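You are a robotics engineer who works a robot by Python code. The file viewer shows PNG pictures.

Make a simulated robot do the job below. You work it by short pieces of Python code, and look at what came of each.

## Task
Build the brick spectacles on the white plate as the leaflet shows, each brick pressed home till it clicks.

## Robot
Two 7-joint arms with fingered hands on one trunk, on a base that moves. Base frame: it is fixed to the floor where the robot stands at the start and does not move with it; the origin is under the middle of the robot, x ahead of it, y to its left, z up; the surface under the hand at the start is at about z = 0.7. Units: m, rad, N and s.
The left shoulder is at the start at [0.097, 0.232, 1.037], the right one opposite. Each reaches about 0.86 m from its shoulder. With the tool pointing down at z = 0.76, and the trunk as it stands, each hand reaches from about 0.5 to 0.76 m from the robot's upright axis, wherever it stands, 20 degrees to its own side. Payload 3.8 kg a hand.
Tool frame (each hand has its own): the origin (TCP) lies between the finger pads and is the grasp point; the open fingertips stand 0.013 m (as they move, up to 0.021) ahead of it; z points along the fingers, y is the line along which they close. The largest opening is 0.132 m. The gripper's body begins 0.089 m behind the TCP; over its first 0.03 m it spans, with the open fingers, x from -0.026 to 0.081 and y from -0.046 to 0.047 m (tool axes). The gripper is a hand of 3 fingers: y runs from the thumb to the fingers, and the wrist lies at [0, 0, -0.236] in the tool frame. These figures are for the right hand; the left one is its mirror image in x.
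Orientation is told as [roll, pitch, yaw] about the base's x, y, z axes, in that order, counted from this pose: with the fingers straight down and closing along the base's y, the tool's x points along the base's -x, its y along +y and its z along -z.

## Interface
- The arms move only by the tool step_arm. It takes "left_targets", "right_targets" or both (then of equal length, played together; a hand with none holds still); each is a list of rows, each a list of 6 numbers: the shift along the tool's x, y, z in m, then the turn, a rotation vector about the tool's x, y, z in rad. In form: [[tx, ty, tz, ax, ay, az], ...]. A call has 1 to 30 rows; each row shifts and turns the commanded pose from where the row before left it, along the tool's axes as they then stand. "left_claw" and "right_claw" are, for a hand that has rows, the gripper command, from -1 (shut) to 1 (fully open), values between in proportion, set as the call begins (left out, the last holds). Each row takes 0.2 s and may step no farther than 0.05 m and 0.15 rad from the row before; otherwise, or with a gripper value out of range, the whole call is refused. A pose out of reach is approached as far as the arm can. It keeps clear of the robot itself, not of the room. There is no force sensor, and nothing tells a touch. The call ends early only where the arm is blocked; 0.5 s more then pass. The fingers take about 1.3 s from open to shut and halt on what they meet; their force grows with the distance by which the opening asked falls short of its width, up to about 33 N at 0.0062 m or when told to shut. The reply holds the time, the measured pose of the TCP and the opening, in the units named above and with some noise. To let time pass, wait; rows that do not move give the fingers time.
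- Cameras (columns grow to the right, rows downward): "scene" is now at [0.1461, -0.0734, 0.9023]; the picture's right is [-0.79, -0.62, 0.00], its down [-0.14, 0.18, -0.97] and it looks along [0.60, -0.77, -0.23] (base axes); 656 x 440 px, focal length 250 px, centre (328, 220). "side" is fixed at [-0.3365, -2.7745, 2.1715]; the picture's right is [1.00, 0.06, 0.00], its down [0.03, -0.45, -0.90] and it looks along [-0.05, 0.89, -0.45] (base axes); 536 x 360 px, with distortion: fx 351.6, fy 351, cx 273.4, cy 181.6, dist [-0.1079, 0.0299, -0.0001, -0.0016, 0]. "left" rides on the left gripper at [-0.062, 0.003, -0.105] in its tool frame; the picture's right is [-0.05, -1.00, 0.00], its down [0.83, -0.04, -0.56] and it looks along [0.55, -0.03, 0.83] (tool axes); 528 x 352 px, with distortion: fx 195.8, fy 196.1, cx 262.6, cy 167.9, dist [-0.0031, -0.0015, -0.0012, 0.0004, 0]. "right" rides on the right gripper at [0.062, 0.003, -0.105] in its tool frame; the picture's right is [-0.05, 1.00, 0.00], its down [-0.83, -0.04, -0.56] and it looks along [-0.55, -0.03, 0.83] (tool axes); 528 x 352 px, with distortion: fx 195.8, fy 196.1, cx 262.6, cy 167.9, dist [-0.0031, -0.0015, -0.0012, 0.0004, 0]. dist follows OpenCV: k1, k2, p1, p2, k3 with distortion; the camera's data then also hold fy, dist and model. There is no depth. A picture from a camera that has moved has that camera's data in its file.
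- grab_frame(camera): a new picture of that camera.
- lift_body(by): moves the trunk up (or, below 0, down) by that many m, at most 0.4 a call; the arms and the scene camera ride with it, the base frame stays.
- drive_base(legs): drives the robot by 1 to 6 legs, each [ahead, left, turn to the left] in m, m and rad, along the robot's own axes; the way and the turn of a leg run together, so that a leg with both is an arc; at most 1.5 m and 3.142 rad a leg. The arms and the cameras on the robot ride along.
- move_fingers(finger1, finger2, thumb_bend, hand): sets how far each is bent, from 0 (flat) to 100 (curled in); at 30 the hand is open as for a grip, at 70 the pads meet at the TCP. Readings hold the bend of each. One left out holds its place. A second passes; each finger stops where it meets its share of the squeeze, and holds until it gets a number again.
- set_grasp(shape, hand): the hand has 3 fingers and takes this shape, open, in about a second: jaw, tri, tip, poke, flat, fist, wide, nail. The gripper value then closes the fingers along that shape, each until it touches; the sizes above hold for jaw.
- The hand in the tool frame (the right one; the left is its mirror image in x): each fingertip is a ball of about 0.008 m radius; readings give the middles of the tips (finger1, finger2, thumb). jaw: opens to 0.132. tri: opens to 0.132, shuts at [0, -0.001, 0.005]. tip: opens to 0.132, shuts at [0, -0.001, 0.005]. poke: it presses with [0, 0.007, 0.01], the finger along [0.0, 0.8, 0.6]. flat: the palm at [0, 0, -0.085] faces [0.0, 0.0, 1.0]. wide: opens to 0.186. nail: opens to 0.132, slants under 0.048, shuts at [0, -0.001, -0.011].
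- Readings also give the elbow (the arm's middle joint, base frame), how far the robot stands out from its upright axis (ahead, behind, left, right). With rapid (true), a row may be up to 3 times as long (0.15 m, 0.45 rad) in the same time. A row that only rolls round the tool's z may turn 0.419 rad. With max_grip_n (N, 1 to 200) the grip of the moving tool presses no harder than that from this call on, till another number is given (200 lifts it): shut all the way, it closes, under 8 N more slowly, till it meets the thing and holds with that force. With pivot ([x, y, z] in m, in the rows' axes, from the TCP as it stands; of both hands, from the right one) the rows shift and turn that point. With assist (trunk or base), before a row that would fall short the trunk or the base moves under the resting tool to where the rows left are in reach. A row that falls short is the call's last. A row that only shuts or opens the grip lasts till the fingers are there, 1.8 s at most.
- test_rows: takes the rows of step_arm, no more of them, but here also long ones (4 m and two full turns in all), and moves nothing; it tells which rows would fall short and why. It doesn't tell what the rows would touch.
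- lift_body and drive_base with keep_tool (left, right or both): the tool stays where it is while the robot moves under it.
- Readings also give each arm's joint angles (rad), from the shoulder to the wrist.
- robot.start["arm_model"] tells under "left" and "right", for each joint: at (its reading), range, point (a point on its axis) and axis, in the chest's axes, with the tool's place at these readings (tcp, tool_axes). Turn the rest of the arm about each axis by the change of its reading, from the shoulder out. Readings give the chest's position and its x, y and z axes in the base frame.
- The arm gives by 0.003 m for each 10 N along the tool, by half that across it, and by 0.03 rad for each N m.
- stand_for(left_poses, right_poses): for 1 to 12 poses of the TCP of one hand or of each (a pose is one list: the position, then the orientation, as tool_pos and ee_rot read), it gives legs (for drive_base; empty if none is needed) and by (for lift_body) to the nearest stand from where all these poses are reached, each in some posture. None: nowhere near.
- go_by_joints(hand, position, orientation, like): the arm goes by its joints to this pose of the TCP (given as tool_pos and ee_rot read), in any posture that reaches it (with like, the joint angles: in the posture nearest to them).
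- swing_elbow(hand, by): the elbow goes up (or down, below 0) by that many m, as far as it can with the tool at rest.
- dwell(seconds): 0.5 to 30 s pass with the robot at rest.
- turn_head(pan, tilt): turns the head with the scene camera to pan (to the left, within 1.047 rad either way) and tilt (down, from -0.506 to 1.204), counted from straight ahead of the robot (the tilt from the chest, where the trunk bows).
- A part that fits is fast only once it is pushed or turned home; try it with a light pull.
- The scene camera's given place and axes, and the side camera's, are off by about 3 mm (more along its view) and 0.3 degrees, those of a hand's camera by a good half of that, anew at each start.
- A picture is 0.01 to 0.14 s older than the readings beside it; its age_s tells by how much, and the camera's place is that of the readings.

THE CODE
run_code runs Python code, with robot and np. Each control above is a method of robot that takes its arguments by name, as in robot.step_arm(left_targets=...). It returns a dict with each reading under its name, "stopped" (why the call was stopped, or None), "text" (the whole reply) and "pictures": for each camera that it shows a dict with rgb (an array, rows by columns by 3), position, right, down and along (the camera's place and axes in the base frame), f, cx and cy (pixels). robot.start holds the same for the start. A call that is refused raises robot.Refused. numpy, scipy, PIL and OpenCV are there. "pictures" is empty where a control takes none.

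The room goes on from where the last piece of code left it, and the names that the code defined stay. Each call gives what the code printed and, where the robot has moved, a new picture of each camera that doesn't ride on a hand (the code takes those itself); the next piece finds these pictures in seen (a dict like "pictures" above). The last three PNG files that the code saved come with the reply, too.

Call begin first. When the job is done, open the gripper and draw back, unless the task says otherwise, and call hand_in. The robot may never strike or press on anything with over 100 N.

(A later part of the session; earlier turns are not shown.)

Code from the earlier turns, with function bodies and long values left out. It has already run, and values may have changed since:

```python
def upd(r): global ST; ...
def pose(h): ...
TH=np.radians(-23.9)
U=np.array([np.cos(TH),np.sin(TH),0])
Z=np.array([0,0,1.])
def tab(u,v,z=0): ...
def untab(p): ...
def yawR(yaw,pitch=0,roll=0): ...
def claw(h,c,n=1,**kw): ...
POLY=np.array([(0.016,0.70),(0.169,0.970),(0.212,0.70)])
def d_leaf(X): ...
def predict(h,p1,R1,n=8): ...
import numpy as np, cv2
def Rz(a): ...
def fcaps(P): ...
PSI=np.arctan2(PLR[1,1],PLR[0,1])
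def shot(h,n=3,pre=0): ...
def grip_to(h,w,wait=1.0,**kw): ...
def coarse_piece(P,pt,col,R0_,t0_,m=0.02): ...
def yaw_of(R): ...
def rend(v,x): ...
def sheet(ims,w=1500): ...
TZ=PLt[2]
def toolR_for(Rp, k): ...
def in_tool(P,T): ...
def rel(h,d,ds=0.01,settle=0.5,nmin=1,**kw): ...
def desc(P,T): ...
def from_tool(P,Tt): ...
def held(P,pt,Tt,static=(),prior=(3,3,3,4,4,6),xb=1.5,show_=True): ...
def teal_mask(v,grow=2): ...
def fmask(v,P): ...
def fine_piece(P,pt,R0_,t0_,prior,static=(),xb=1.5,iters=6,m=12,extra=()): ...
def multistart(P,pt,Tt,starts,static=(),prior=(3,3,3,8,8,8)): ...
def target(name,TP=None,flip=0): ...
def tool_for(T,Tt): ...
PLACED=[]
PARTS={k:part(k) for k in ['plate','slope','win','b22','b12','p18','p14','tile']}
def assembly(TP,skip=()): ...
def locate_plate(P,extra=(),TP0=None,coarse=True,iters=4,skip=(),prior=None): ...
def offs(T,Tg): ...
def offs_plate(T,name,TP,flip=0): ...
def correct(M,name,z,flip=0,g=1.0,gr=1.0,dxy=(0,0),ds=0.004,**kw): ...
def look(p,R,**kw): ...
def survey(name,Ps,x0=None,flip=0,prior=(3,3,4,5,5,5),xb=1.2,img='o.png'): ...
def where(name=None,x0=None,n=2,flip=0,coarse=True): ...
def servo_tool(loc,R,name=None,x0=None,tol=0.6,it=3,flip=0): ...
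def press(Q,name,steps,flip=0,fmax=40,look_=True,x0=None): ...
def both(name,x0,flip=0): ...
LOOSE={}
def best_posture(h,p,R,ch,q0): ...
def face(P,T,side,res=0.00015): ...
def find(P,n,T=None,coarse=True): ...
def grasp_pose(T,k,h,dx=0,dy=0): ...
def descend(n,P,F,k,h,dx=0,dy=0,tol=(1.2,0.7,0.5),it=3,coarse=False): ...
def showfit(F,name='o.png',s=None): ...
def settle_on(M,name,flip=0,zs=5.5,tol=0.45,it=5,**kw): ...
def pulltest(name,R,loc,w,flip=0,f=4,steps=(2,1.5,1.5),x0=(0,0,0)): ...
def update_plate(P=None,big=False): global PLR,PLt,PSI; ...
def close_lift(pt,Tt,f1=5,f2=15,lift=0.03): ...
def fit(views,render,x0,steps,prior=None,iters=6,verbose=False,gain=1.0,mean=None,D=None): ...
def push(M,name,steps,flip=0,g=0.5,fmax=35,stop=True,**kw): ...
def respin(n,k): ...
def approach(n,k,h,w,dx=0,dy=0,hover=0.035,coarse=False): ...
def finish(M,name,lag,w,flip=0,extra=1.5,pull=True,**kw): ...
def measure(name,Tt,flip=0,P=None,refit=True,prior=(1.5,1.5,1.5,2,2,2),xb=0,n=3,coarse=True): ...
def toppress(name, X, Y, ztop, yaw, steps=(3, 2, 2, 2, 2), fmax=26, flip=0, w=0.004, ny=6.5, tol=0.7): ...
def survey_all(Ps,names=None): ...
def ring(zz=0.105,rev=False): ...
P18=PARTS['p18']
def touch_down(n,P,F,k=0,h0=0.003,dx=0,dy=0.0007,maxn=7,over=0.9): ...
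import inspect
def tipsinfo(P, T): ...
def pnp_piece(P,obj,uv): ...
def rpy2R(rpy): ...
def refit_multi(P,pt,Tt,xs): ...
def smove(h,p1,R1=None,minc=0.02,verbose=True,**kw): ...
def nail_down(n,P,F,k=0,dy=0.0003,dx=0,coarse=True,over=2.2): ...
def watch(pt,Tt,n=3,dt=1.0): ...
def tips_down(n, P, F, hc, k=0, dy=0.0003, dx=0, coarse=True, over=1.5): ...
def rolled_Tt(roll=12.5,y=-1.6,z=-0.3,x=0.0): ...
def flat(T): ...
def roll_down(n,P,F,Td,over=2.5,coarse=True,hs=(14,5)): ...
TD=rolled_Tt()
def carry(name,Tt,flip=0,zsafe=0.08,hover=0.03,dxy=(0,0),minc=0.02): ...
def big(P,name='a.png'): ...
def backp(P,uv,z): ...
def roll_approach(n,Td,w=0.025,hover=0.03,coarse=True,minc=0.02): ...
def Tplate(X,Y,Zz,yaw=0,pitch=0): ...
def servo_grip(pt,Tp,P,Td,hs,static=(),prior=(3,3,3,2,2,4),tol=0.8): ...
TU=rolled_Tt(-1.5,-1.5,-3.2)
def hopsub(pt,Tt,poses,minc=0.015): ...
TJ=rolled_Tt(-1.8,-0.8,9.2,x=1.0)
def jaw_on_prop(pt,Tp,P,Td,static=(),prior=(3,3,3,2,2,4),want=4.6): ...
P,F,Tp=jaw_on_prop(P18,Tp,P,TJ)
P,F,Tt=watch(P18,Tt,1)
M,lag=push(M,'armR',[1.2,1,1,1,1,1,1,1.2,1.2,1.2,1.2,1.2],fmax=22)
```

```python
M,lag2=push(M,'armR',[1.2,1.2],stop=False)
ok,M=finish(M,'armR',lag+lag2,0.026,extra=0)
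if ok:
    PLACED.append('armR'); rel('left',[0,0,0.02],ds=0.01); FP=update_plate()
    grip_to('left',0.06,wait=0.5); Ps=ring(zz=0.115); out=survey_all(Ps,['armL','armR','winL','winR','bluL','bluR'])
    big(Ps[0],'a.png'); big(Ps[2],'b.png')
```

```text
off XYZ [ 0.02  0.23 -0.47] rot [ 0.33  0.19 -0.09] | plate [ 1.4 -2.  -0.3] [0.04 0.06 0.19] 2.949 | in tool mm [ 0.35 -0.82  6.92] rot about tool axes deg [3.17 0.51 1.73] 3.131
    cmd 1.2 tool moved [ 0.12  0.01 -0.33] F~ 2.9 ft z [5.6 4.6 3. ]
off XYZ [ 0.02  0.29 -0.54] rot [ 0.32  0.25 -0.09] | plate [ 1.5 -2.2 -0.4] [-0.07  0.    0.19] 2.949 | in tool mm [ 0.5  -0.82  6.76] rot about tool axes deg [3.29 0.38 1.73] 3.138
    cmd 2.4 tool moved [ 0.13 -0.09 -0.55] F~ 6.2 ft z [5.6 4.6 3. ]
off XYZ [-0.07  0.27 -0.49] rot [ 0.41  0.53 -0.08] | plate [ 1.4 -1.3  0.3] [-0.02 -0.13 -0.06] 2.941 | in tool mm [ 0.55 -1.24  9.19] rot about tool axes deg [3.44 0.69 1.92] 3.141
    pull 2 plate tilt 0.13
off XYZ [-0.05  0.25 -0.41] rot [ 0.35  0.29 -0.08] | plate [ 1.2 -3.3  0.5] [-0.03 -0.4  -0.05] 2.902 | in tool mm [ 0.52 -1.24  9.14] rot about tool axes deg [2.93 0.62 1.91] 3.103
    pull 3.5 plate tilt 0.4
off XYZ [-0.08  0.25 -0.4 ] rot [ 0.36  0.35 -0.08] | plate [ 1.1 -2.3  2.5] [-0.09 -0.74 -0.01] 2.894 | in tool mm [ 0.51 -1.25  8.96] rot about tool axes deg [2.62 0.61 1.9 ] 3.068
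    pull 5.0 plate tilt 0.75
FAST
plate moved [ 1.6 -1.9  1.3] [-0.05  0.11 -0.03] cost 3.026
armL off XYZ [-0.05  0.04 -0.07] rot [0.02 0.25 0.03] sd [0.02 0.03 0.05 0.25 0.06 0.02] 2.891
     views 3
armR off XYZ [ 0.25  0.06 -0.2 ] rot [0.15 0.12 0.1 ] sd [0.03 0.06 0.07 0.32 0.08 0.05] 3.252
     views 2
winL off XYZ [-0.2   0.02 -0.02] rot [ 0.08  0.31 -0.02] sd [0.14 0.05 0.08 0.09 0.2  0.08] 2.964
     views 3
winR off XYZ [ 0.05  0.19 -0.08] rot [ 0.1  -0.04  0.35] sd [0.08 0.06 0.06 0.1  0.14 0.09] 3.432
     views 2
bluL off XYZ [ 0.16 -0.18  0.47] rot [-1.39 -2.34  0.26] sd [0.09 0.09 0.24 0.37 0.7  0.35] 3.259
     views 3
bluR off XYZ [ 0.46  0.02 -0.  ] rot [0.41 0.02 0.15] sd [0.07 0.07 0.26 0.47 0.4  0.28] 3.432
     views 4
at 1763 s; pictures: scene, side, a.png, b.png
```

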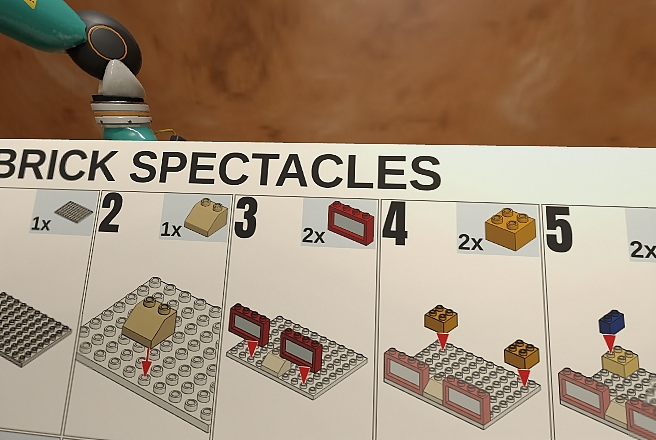

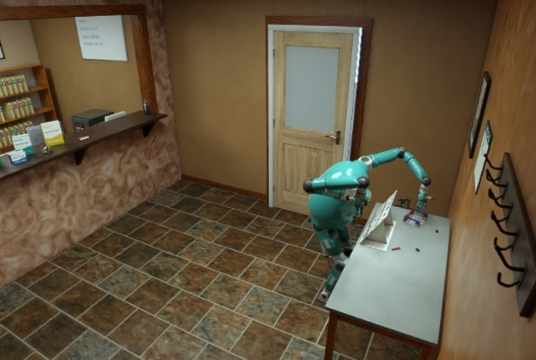

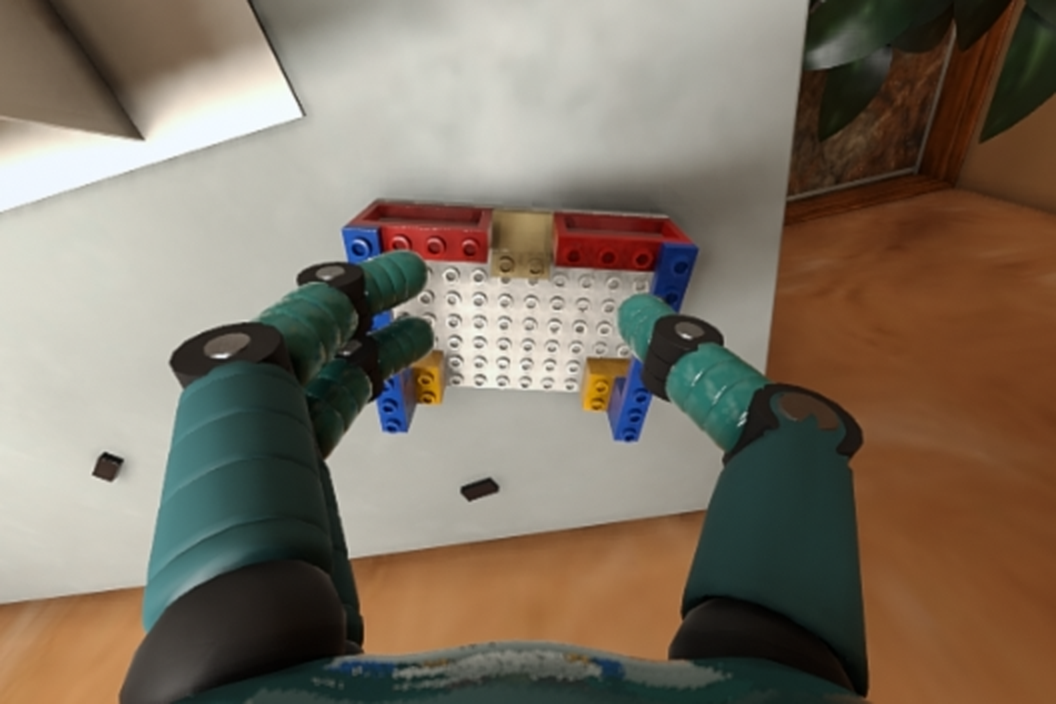

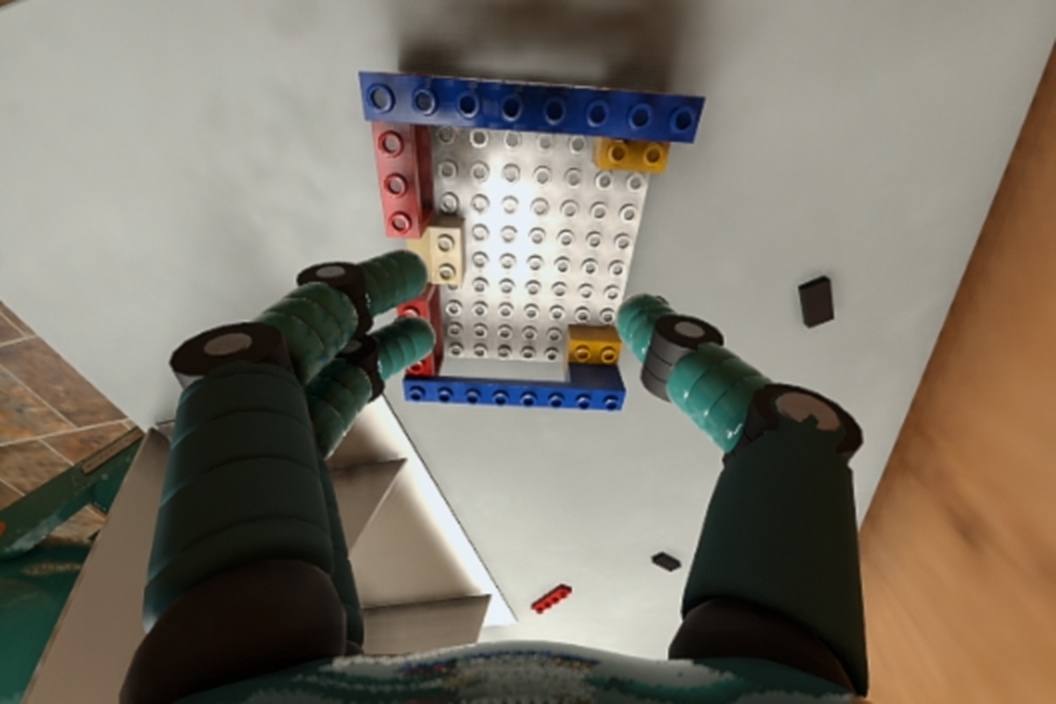

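```python
PT=PARTS['tile']; P14=PARTS['p14']
smove('left',tab(0.36,-0.30,TZ+0.13),yawR(PSI+np.pi/2),ds=0.025,da=0.1)
for n_ in ['tile2','p14','tile1']:
    Tn=LOOSE[n_][2]
    for k_ in (0,2):
        for nm,Td in (('up',TU),('roll',TD)):
            pg,Rg=tool_for((Rz(yaw_of(Tn[0])+k_*np.pi/2),Tn[1]),Td); w_,mm_,ee_,q_=predict('left',pg,Rg); print(n_,k_,nm,w_,round(mm_,2),round(ee_,4),np.round(q_,2))
print(POLY)
```

```text
left at [ 0.3608 -0.301   0.8292] err mm [ 0.3 -1.3 -1. ] rad 0.004 q [ 2.17  1.02 -1.98  1.68 -1.28  1.06  0.67] clr 0.101
tile2 0 up {'upper': 0.03, 'fore': 0.044, 'hand': 0.136, 'cam': 0.142, 'fing': 0.101} 0.52 0.0 [ 1.91  0.12 -1.93  0.63 -1.1   1.11  1.44]
tile2 0 roll {'upper': 0.052, 'fore': 0.057, 'hand': 0.133, 'cam': 0.119, 'fing': 0.101} 0.51 0.0 [ 1.99  0.11 -2.02  0.86 -1.35  1.04  1.78]
tile2 2 up {'upper': 0.022, 'fore': 0.038, 'hand': 0.136, 'cam': 0.114, 'fing': 0.108} 0.54 0.0 [ 1.86  0.14 -1.76  0.68 -1.35  1.16 -1.61]
tile2 2 roll {'upper': -0.009, 'fore': 0.003, 'hand': 0.109, 'cam': 0.1, 'fing': 0.108} 0.16 0.0215 [ 1.78 -0.   -1.55  0.19 -1.24  1.34 -2.02]
p14 0 up {'upper': 0.063, 'fore': 0.034, 'hand': 0.019, 'cam': 0.094, 'fing': -0.003} 0.55 0.0 [ 2.    0.15 -1.89  1.24 -1.37  1.02  0.64]
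p14 0 roll {'upper': 0.08, 'fore': 0.005, 'hand': 0.004, 'cam': 0.075, 'fing': -0.004} 0.59 0.0 [ 2.04  0.27 -1.95  1.54 -1.74  0.79  1.01]
p14 2 up {'upper': 0.137, 'fore': 0.037, 'hand': 0.025, 'cam': -0.007, 'fing': 0.001} 0.01 0.1389 [ 2.39 -0.07 -2.56  1.31 -0.09  0.49  2.99]
p14 2 roll {'upper': 0.091, 'fore': 0.048, 'hand': 0.044, 'cam': 0.008, 'fing': 0.009} 0.01 0.1789 [ 2.23 -0.14 -2.56  0.9  -0.17  0.99  2.99]
tile1 0 up {'upper': 0.002, 'fore': 0.022, 'hand': 0.045, 'cam': 0.084, 'fing': 0.026} 0.16 0.0209 [ 1.7   0.44 -1.77  0.19 -1.09  1.25  0.34]
tile1 0 roll {'upper': 0.077, 'fore': 0.094, 'hand': 0.063, 'cam': 0.106, 'fing': 0.025} 0.55 0.0 [ 1.84  0.74 -1.99  0.96 -1.31  0.82  0.86]
tile1 2 up {'upper': 0.012, 'fore': 0.033, 'hand': 0.044, 'cam': 0.045, 'fing': 0.021} 0.3 0.0 [ 1.7   0.51 -1.67  0.36 -1.24  1.19 -2.71]
tile1 2 roll {'upper': 0.005, 'fore': 0.025, 'hand': 0.04, 'cam': 0.027, 'fing': 0.039} 0.16 0.1692 [ 1.68  0.46 -1.53  0.19 -1.27  1.35 -2.83]
[[0.016 0.7  ]
 [0.169 0.97 ]
 [0.212 0.7  ]]
at 1767 s; pictures: scene, side
```

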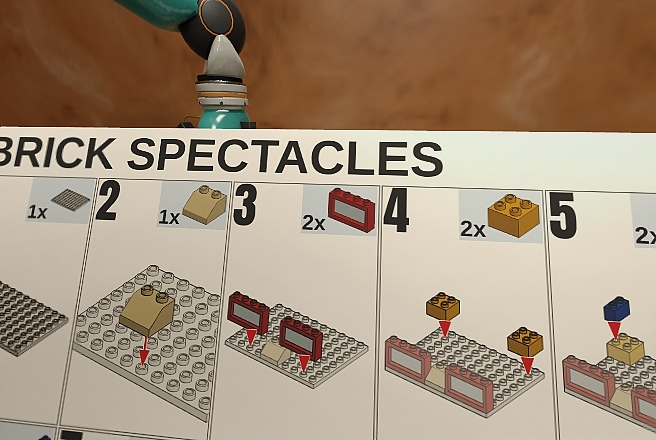

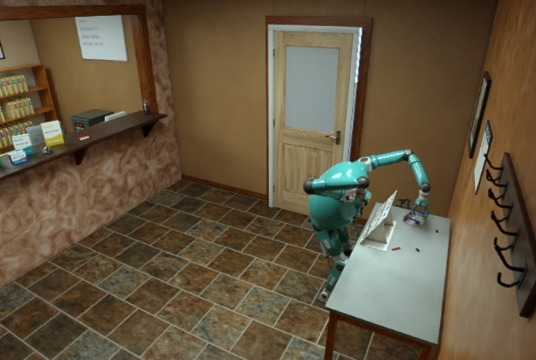

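```python
Tn=LOOSE['p14'][2]; T14=rolled_Tt(-3,-0.8,-2.5,x=14.0); pg,Rg=tool_for(flat(Tn),T14)
print(predict('left',pg+0.09*Z+0.04*U,Rg))
smove('left',pg+0.09*Z+0.04*U,Rg,ds=0.025,da=0.1)
upd(robot.set_grasp(shape='nail',hand='left')); grip_to('left',0.026,wait=1.0)
P=shot('left'); F=find(P,'p14',coarse=True); F=find(P,'p14',coarse=False); showfit(F); big(P)
caps=fcaps(P); print(len(caps),caps[0])
def fing_clear(P,pg,Rg):
    out=[]
    for c in fcaps(P):
        X=np.array([pg+Rg@(P['tR'].T@(np.array(e)-P['tp'])) for e in c[:2]]); out.append(d_leaf(X).min()-c[2])
    return np.round(np.array(out)*1000)
pg,Rg=tool_for(flat(F['T']),T14); print(fing_clear(P,pg,Rg),predict('left',pg,Rg))
```

```text
({'upper': 0.104, 'fore': 0.102, 'hand': 0.085, 'cam': 0.16, 'fing': 0.06}, np.float64(0.6048233823810991), np.float64(2.197209632784175e-06), array([ 2.1223,  0.2318, -1.8107,  1.1514, -1.2128,  1.1923,  0.4562]))
left at [ 0.314  -0.5857  0.7875] err mm [-0.9  0.9  0.4] rad 0.011 q [ 2.08  0.24 -1.78  1.15 -1.24  1.2   0.46] clr 0.06
p14 iou err 0.06 at [ 0.2647 -0.5944  0.6995] -136.6 moved mm [-0.   2.2 -0.1] cost 3.646 | in tool mm [40.87 23.33 89.69] rot about tool axes deg [ 2.88 -0.47  0.4 ]
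p14 iou err 0 at [ 0.2646 -0.5944  0.6993] -136.7 moved mm [-0.1 -0.  -0.1] cost 3.578 | in tool mm [40.95 23.35 89.85] rot about tool axes deg [ 2.9  -0.37  0.45]
15 (array([ 0.4451, -0.8042,  0.7994]), array([ 0.4375, -0.7829,  0.8076]), 0.0095)
[34. 31. 26. 22. 24. 16. 13.  8.  5.  7. 68. 82. 84. 97. 88.] ({'upper': 0.061, 'fore': 0.041, 'hand': 0.03, 'cam': 0.105, 'fing': 0.006}, np.float64(0.5630117353365163), np.float64(4.0510575129277916e-07), array([ 1.9679,  0.1616, -1.8843,  1.1952, -1.3542,  1.0529,  0.5798]))
at 1777 s; pictures: scene, side, o.png, a.png
```

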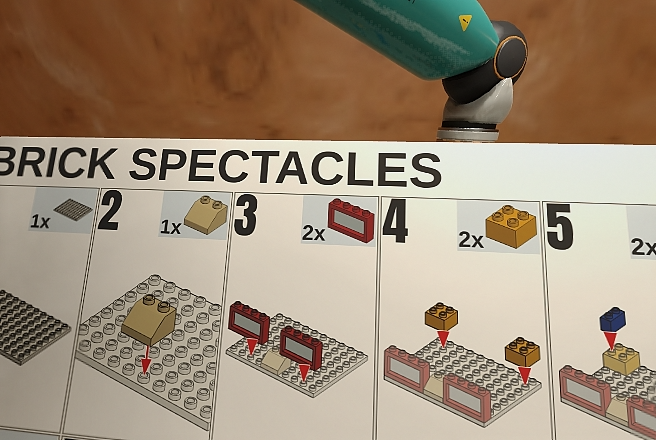

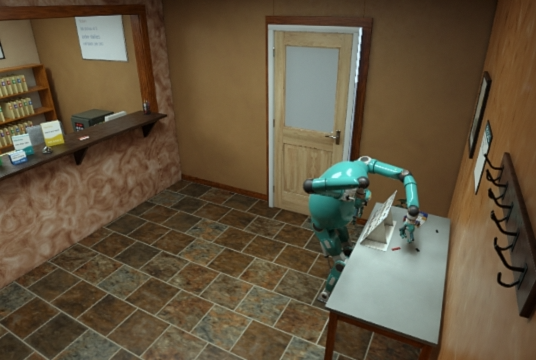

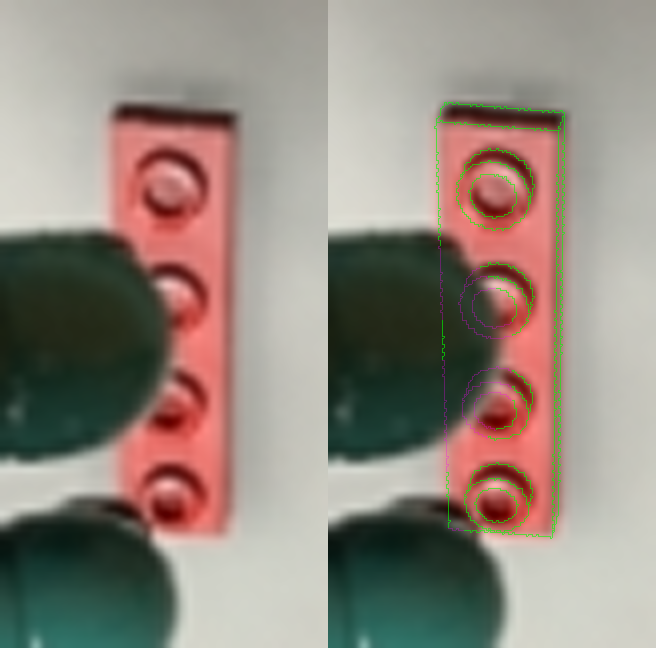

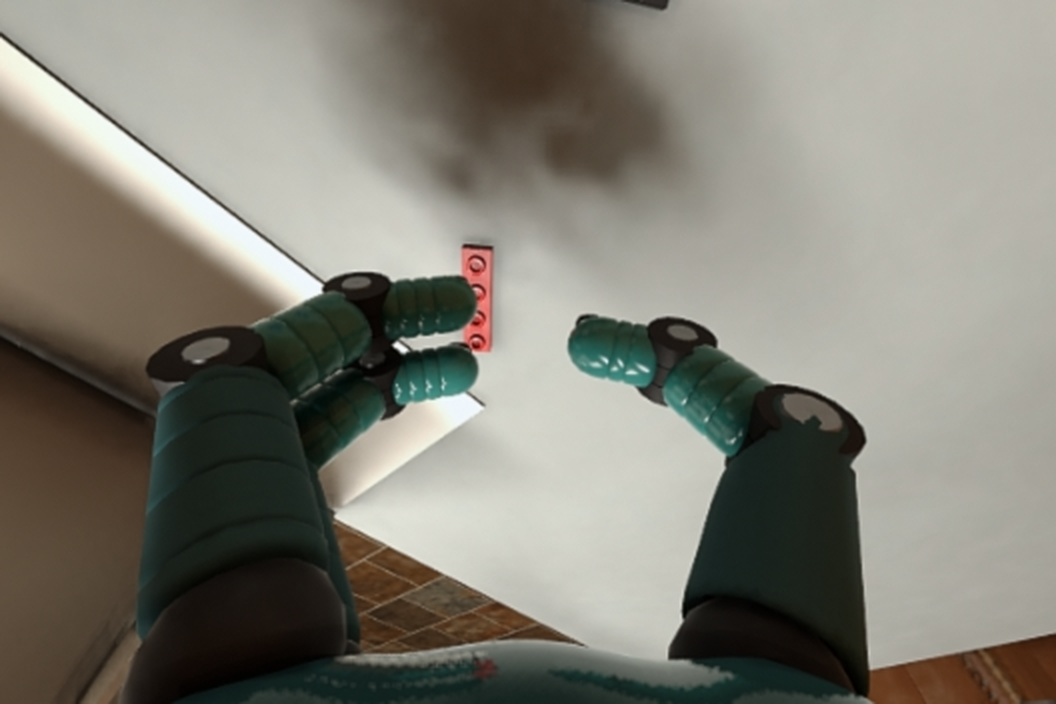

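```python
T14=rolled_Tt(-4,-0.8,-2.0,x=15.0); pg,Rg=tool_for(flat(F['T']),T14); print(fing_clear(P,pg,Rg))
smove('left',pg+0.03*Z,Rg,ds=0.01,minc=0.003)
P=shot('left'); F=find(P,'p14',coarse=True)
P,F=roll_down('p14',P,F,T14,over=0.0,hs=(12,4))
Tt=in_tool(P,F['T'])
claw('left',-1,max_grip_n=3); upd(robot.dwell(seconds=1.0))
P,F,Tt=watch(P14,Tt,1); big(P)
```

```text
[35. 32. 27. 24. 26. 18. 15. 10.  6.  8. 69. 83. 85. 98. 90.]
left at [ 0.2769 -0.5839  0.7291] err mm [ 1.7 -1.2  1.7] rad 0.008 q [ 2.03  0.18 -1.87  1.21 -1.3   1.1   0.56] clr 0.014
p14 iou err 0.07 at [ 0.2666 -0.5941  0.7011] -136.7 moved mm [ 1.9 -0.5  1.7] cost 2.993 | in tool mm [14.91 -2.23 27.9 ] rot about tool axes deg [ 3.98  0.41 -0.01]
p14 iou err 0.07 at [ 0.2665 -0.5931  0.701 ] -136.7 moved mm [ 0.3  0.9 -0.1] cost 3.01 | in tool mm [14.98 -2.01  9.79] rot about tool axes deg [ 3.93 -0.4   0.  ]
p14 iou err 0.12 at [ 0.2671 -0.593   0.7001] -136.7 moved mm [ 0.6 -0.2 -0.9] cost 2.949 | in tool mm [15.4  -1.35  2.11] rot about tool axes deg [ 4.   -0.35  0.  ]
p14 iou err 0 at [ 0.2668 -0.5941  0.7002] -136.7 moved mm [-0.7 -0.9  0.1] cost 2.982 | in tool mm [15.43 -1.3   1.11] rot about tool axes deg [ 4.03 -0.28  0.02]
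   over goal [0.3 0.4 3.1] w 0.0257 [[-27.3, -21.5, 13.5], [-3.4, -21.8, 13.6], [-16.0, 20.8, 12.0]]
p14 iou err 0 at [ 0.2672 -0.5937  0.7014] -136.8 moved mm [0.5 0.2 1.3] cost 2.991 | in tool mm [14.56 -1.25 -0.26] rot about tool axes deg [ 4.05 -0.17  0.08]
   over goal [-0.5  0.2  1.7] w 0.0257 [[-26.4, -21.6, 12.2], [-2.5, -21.8, 12.2], [-15.1, 20.7, 10.7]]
p14 iou err 0 at [ 0.2665 -0.5931  0.7007] -136.8 moved mm [-0.4  0.8 -0.8] cost 3.023 | in tool mm [15.13 -0.58 -1.36] rot about tool axes deg [ 4.02 -0.29  0.1 ]
   over goal [ 0.2 -0.2  0.6] w 0.0267 [[-26.9, -21.0, 11.0], [-3.0, -21.3, 11.0], [-15.7, 21.3, 9.5]]
in tool mm [15.42 -2.02 -0.53] rot about tool axes deg [ 3.73 -0.19  0.1 ] sd [0.28 0.07 0.31 0.43 0.2  0.08] cost 3.15
  t 1797.5 w 0.0097 [[-27.3, -13.5, 11.5], [-3.4, -12.8, 11.9], [-15.3, 14.8, 9.8]] z -1.5
at 1797 s; pictures: scene, side, o.png, a.png
```

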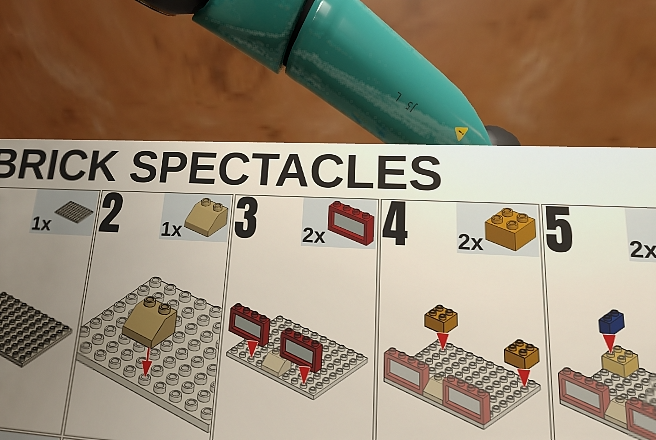

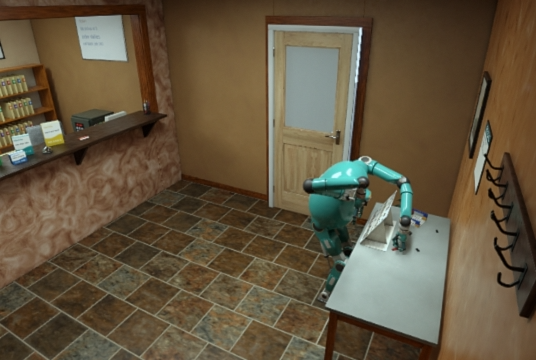

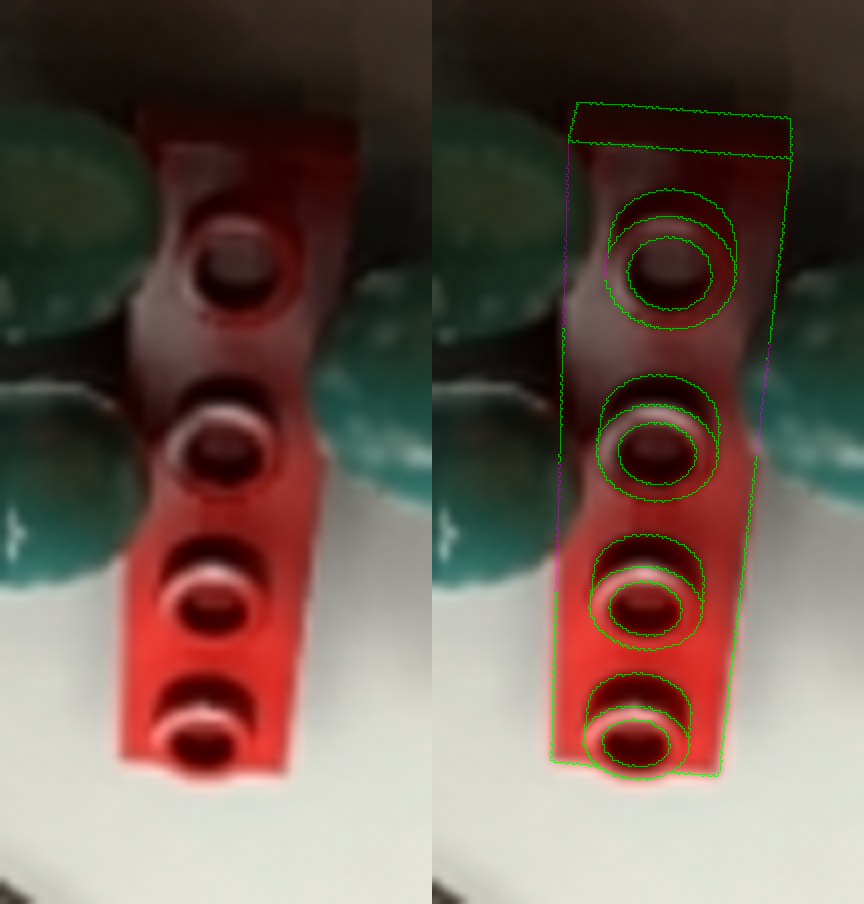

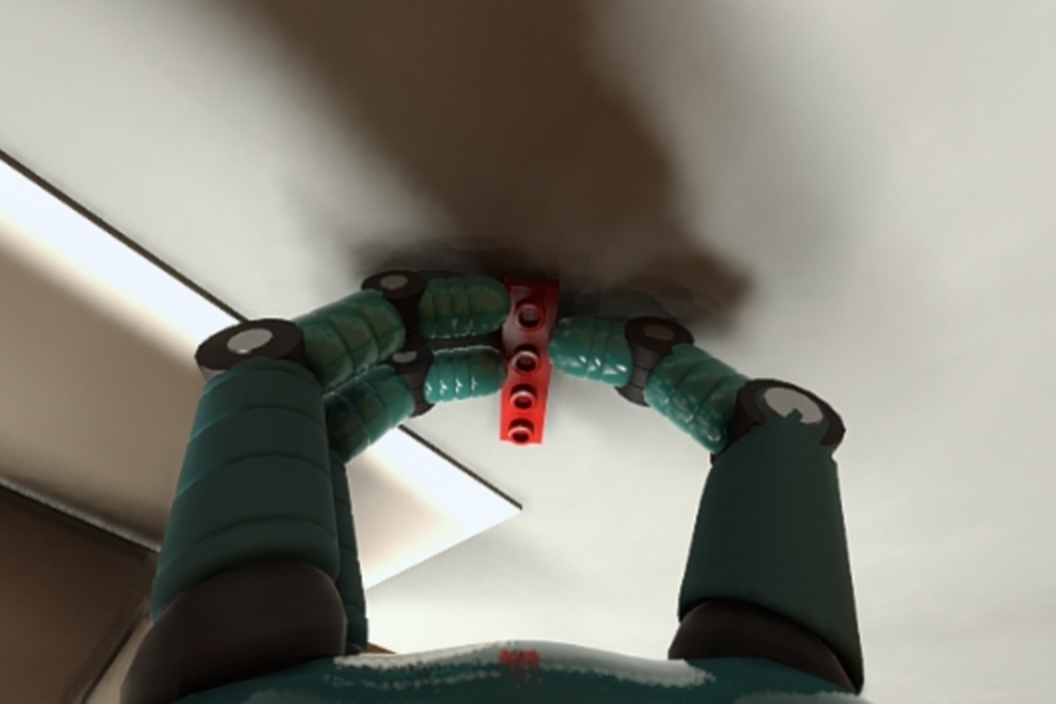

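```python
def drag(pt,Tt,Td,u,v,yaw,minc=0.003,ds=0.005):
    pg,Rg=tool_for((Rz(TH+np.radians(yaw)),tab(u,v,TZ)),(Td[0],Tt[1])); pg[2]=zdrag
    smove('left',pg,Rg,ds=ds,da=0.06,minc=minc)
    return watch(pt,Tt,1)
zdrag=pose('left')[0][2]+0.0003
P,F,Tt=drag(P14,Tt,T14,0.305,-0.555,-130)
assert abs(Tt[1][1])<0.006 and abs(Tt[1][0]-0.015)<0.008
P,F,Tt=drag(P14,Tt,T14,0.345,-0.42,-90); big(P)
```

```text
left at [ 0.3131 -0.5425  0.6988] err mm [-0.4 -0.4  0.3] rad 0.009 q [ 1.95  0.24 -1.9   1.14 -1.31  1.07  0.54] clr 0.043
in tool mm [16.38 -2.19 -0.03] rot about tool axes deg [ 4.24  0.58 -0.19] sd [0.28 0.05 0.31 0.38 0.18 0.08] cost 2.882
  t 1801.4 w 0.0098 [[-28.2, -13.4, 12.5], [-4.3, -12.8, 12.6], [-16.0, 14.9, 10.4]] z -1.6
left at [ 0.3431 -0.4023  0.7006] err mm [0.8 1.1 2.1] rad 0.003 q [ 1.95  0.61 -2.    1.39 -1.27  0.93  1.06] clr 0.063
in tool mm [15.39 -2.03 -0.85] rot about tool axes deg [ 4.96 -0.15 -0.13] sd [0.27 0.07 0.3  0.47 0.22 0.08] cost 3.16
  t 1809.0 w 0.0097 [[-27.4, -13.2, 11.5], [-3.4, -12.5, 11.9], [-15.1, 13.0, 9.1]] z 1.1
at 1809 s; pictures: scene, side, o.png, a.png
```

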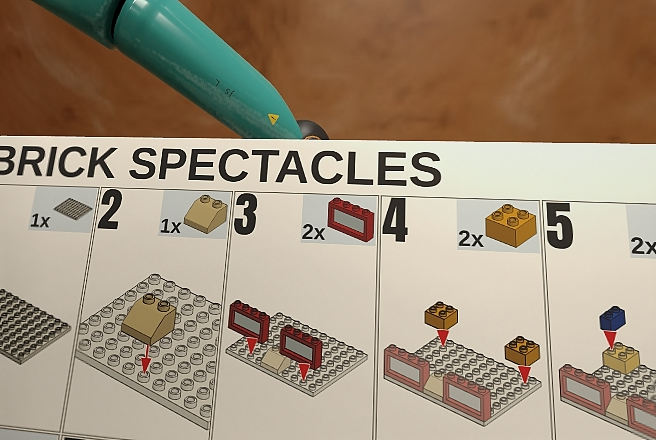

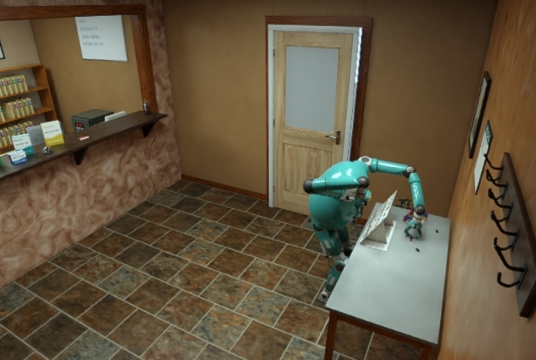

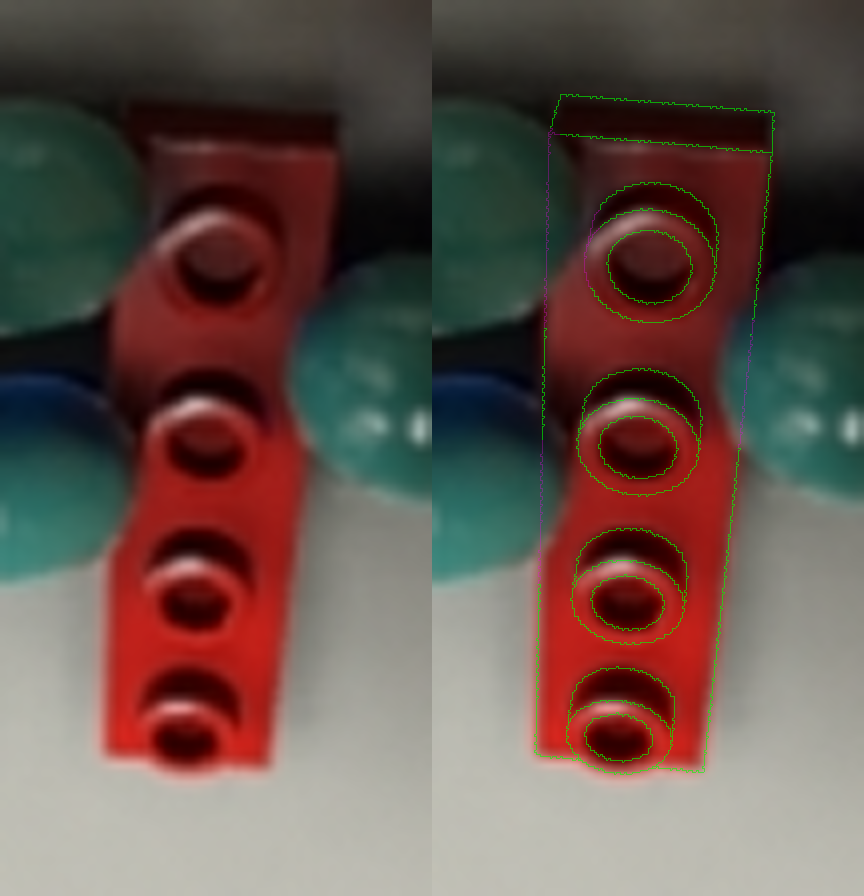

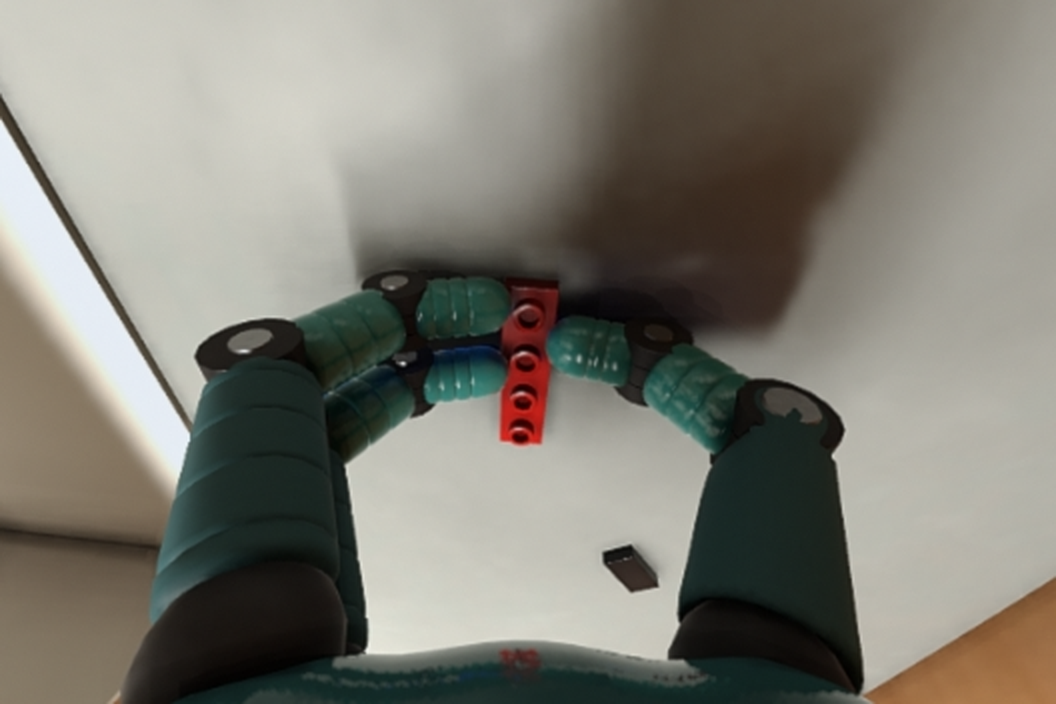

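```python
rel('left',[0,0,-0.001],ds=0.001)
LOOSE['p14']=('p14',LOOSE['p14'][1],(Rz(yaw_of(F['T'][0])),np.r_[F['T'][1][:2],TZ]))
grip_to('left',0.026,wait=1.0); rel('left',[0,0,0.03],ds=0.008)
P=shot('left'); F=find(P,'p14',coarse=True)
P,F=roll_approach('tile2',TU,hover=0.025); big(P)
```

```text
p14 iou err 0.06 at [ 0.3446 -0.4178  0.7   ] -89.6 moved mm [-0.5  0.2 -0.3] cost 3.167 | in tool mm [16.4  -3.91 27.12] rot about tool axes deg [ 4.18  0.02 -0.34]
left at [ 0.4024 -0.5424  0.7207] err mm [-1.8 -0.8 -1. ] rad 0.009 q [ 1.93  0.14 -1.91  0.68 -1.1   1.14  1.47] clr 0.048
tile2 iou err 0.57 at [ 0.3954 -0.5346  0.7001] -143.7 moved mm [-6.6  8.9  0.2] cost 2.259 | in tool mm [-10.38   0.99  20.67] rot about tool axes deg [ 1.4   0.25 -1.27]
tile2 iou err 0 at [ 0.395  -0.5347  0.7003] -145.2 moved mm [-0.4  0.1  0.2] cost 2.356 | in tool mm [-10.55   1.39  20.45] rot about tool axes deg [1.4  0.24 0.2 ]
at 1823 s; pictures: scene, side, o1.png, a.png
```

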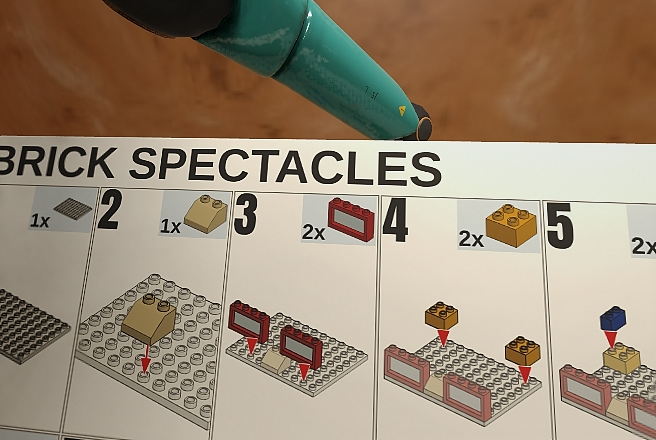

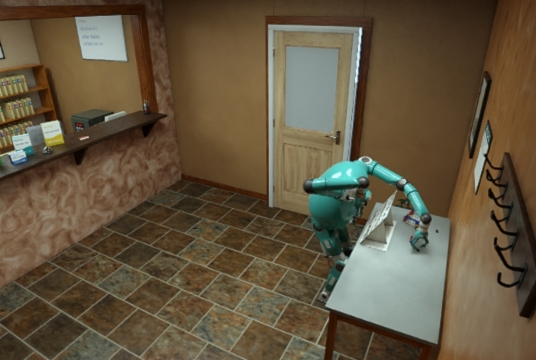

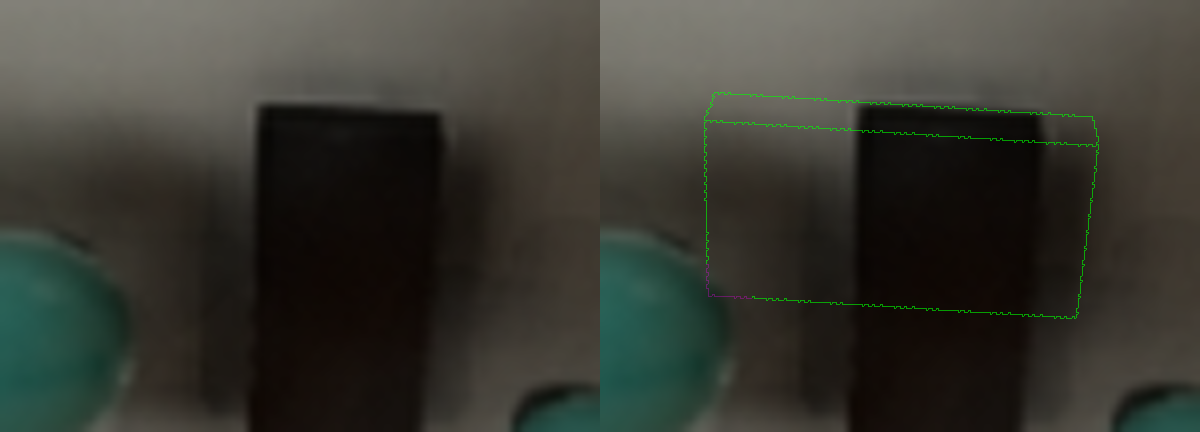

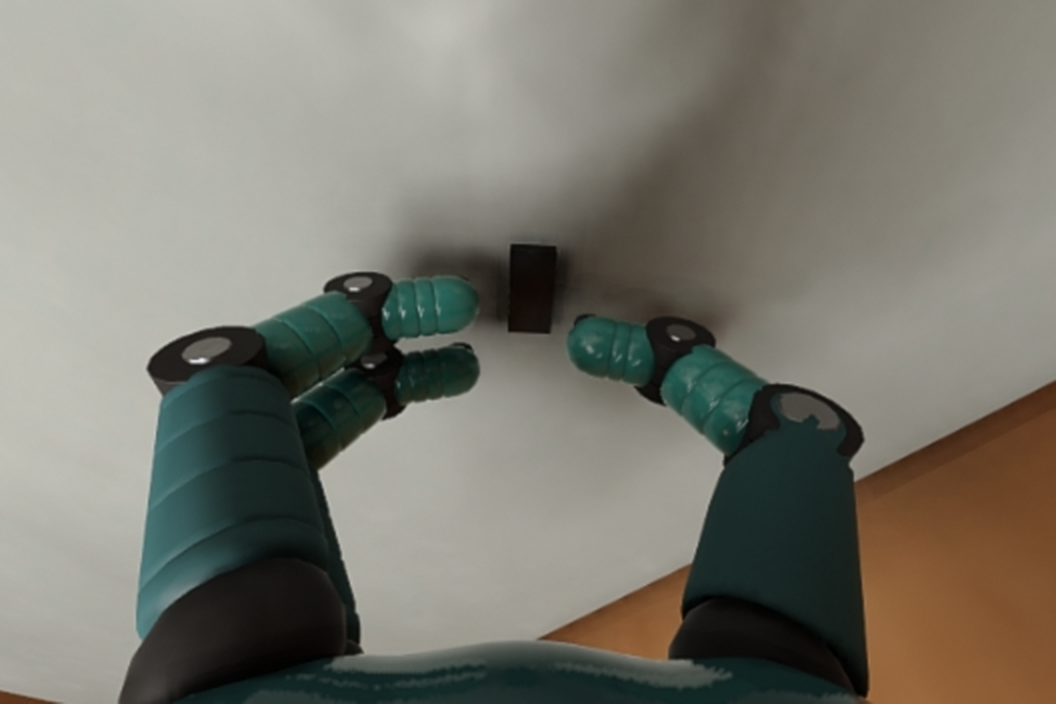

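```python
def tile_from_corners(P,uv2,z):
    X_=backp(P,np.array(uv2)/2-0.25,z); d_=(X_[2]+X_[3]-X_[0]-X_[1])/2; print('size',np.linalg.norm(d_),np.linalg.norm(X_[0]-X_[1]))
    c_=X_.mean(0); return Rz(np.arctan2(d_[1],d_[0])),np.r_[c_[:2],z-0.0064]
LOOSE['tile2']=('tile',LOOSE['tile2'][1],tile_from_corners(P,[(511,250),(557,252),(551,333),(508,331)],TZ+0.0064))
F=find(P,'tile2',coarse=False); F=find(P,'tile2',coarse=False); showfit(F)
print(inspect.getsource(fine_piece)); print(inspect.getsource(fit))
```

```text
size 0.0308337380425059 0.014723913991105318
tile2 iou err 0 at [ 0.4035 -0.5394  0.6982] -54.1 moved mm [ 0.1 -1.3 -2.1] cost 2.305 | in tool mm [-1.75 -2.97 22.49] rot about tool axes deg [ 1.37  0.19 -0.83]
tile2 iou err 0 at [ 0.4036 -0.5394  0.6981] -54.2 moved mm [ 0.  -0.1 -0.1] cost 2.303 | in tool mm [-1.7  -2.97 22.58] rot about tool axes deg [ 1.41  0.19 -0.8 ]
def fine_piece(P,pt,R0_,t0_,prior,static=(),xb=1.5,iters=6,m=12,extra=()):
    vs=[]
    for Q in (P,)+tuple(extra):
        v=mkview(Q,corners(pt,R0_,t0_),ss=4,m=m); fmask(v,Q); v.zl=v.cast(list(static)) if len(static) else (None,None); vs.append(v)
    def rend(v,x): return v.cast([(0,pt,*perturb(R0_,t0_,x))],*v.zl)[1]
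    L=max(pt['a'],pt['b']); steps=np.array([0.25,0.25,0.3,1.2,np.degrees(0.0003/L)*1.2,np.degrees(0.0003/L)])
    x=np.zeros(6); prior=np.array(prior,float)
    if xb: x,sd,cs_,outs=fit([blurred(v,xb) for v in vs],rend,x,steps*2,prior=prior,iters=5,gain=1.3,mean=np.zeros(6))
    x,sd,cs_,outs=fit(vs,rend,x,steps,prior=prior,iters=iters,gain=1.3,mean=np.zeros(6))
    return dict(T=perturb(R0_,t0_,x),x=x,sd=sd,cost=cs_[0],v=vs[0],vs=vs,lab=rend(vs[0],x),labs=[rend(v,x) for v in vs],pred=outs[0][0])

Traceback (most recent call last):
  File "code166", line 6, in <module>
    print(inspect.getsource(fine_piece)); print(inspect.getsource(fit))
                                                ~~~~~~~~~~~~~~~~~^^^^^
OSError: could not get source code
at 1823 s; pictures: o.png
```

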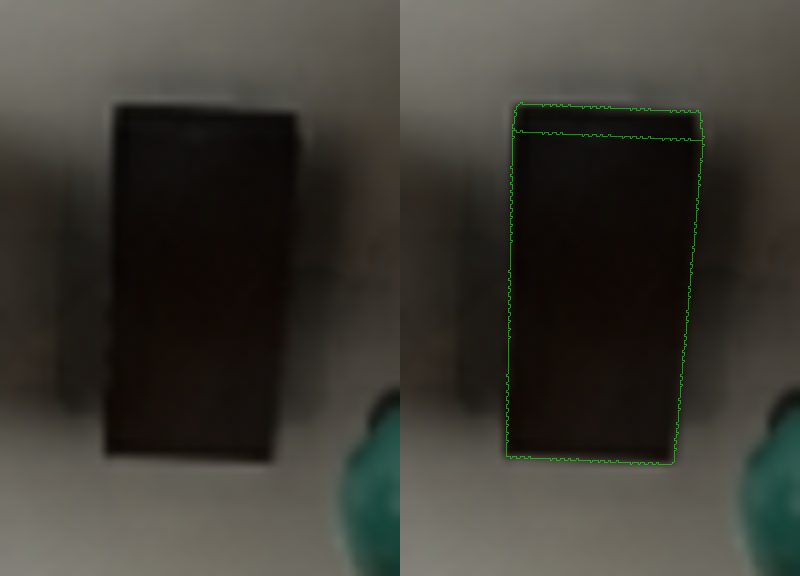

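```python
def ray_to(P,pt,T,z):
    c=T[1]+T[0][:,2]*pt['h']; d=c-np.array(P['position']); return T[0],T[1]+d*(z-T[1][2])/d[2]
def find(P,n,T=None,coarse=True):
    k,col,T0=LOOSE[n]; pt=PARTS[k]; T=T or T0; c=0
    if coarse and k!='tile': T,c=coarse_piece(P,pt,col,Rz(yaw_of(T[0])),np.r_[T[1][:2],TZ],m=0.012)
    if k=='tile': T=ray_to(P,pt,(Rz(yaw_of(T[0])),T[1]),TZ-0.0015)
    F=fine_piece(P,pt,*T,prior=[3,3,1.2,0.25,0.25,5]); zr=(F['T'][1][2]-TZ)*1000
    if k=='tile': F['T']=ray_to(P,pt,F['T'],TZ)
    print(n,'iou',round(c,2),'at',untab(F['T'][1]),round(np.degrees(yaw_of(F['T'][0])-TH),1),'raw z',round(zr,1),'moved mm',np.round((F['T'][1]-T0[1])*1000,1),'cost',F['cost'],'|',desc(P,F['T']))
    LOOSE[n]=(k,col,F['T']); return F
F=find(P,'tile2')
TUt=rolled_Tt(-1.0,-1.0,-3.2)
P,F=roll_down('tile2',P,F,TUt,over=2.8,hs=(12,4))
```

```text
tile2 iou 0 at [ 0.4029 -0.5385  0.7002] -54.1 raw z -2.1 moved mm [-0.3  1.1  2.1] cost 2.304 | in tool mm [-2.83 -2.87 20.43] rot about tool axes deg [ 1.39  0.21 -0.82]
tile2 iou 0 at [ 0.4032 -0.5388  0.7002] -54.1 raw z -0.9 moved mm [ 0.1 -0.4  0. ] cost 2.228 | in tool mm [ 0.83 -0.7   9.94] rot about tool axes deg [ 0.96  0.1  -0.28]
tile2 iou 0 at [ 0.4031 -0.5391  0.7002] -54.0 raw z -0.2 moved mm [-0.1 -0.3  0. ] cost 2.238 | in tool mm [ 0.28 -1.34  9.76] rot about tool axes deg [ 1.2  -0.41  0.04]
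tile2 iou 0 at [ 0.4041 -0.5385  0.7002] -54.0 raw z -2.4 moved mm [1.1 0.2 0. ] cost 2.163 | in tool mm [-2.   -0.77 -0.96] rot about tool axes deg [ 1.04 -0.01 -0.05]
tile2 iou 0 at [ 0.4023 -0.5389  0.7002] -54.2 raw z -1.4 moved mm [-1.8  0.4  0. ] cost 2.141 | in tool mm [ 1.1  -1.58  1.56] rot about tool axes deg [1.03 0.09 0.17]
tile2 iou 0 at [ 0.4029 -0.5391  0.7002] -54.2 raw z -1.0 moved mm [ 0.5 -0.5  0. ] cost 2.187 | in tool mm [-0.01 -1.13 -1.07] rot about tool axes deg [1.01 0.1  0.15]
   over goal [-0.1 -0.   2.1] w 0.0258 [[-11.4, -21.7, 10.8], [11.7, -22.4, 10.4], [0.4, 20.1, 10.3]]
tile2 iou 0 at [ 0.4039 -0.5385  0.7002] -54.0 raw z -1.5 moved mm [1.2 0.2 0. ] cost 2.093 | in tool mm [ 0.21 -1.06 -3.23] rot about tool axes deg [0.86 0.06 0.01]
   over goal [-0.1  0.2 -0. ] w 0.026 [[-11.7, -21.6, 8.6], [11.4, -22.4, 8.2], [-0.8, 20.6, 8.5]]
tile2 iou 0 at [ 0.4037 -0.5387  0.7002] -54.1 raw z -1.3 moved mm [-0.3 -0.1  0. ] cost 2.085 | in tool mm [ 0.21 -0.64 -3.49] rot about tool axes deg [ 0.6  -0.03  0.19]
   over goal [ 0.3  0.3 -0.3] w 0.0261 [[-11.6, -21.3, 8.2], [11.5, -22.0, 7.8], [-1.1, 20.1, 8.4]]
at 1841 s; pictures: scene, side, o.png
```

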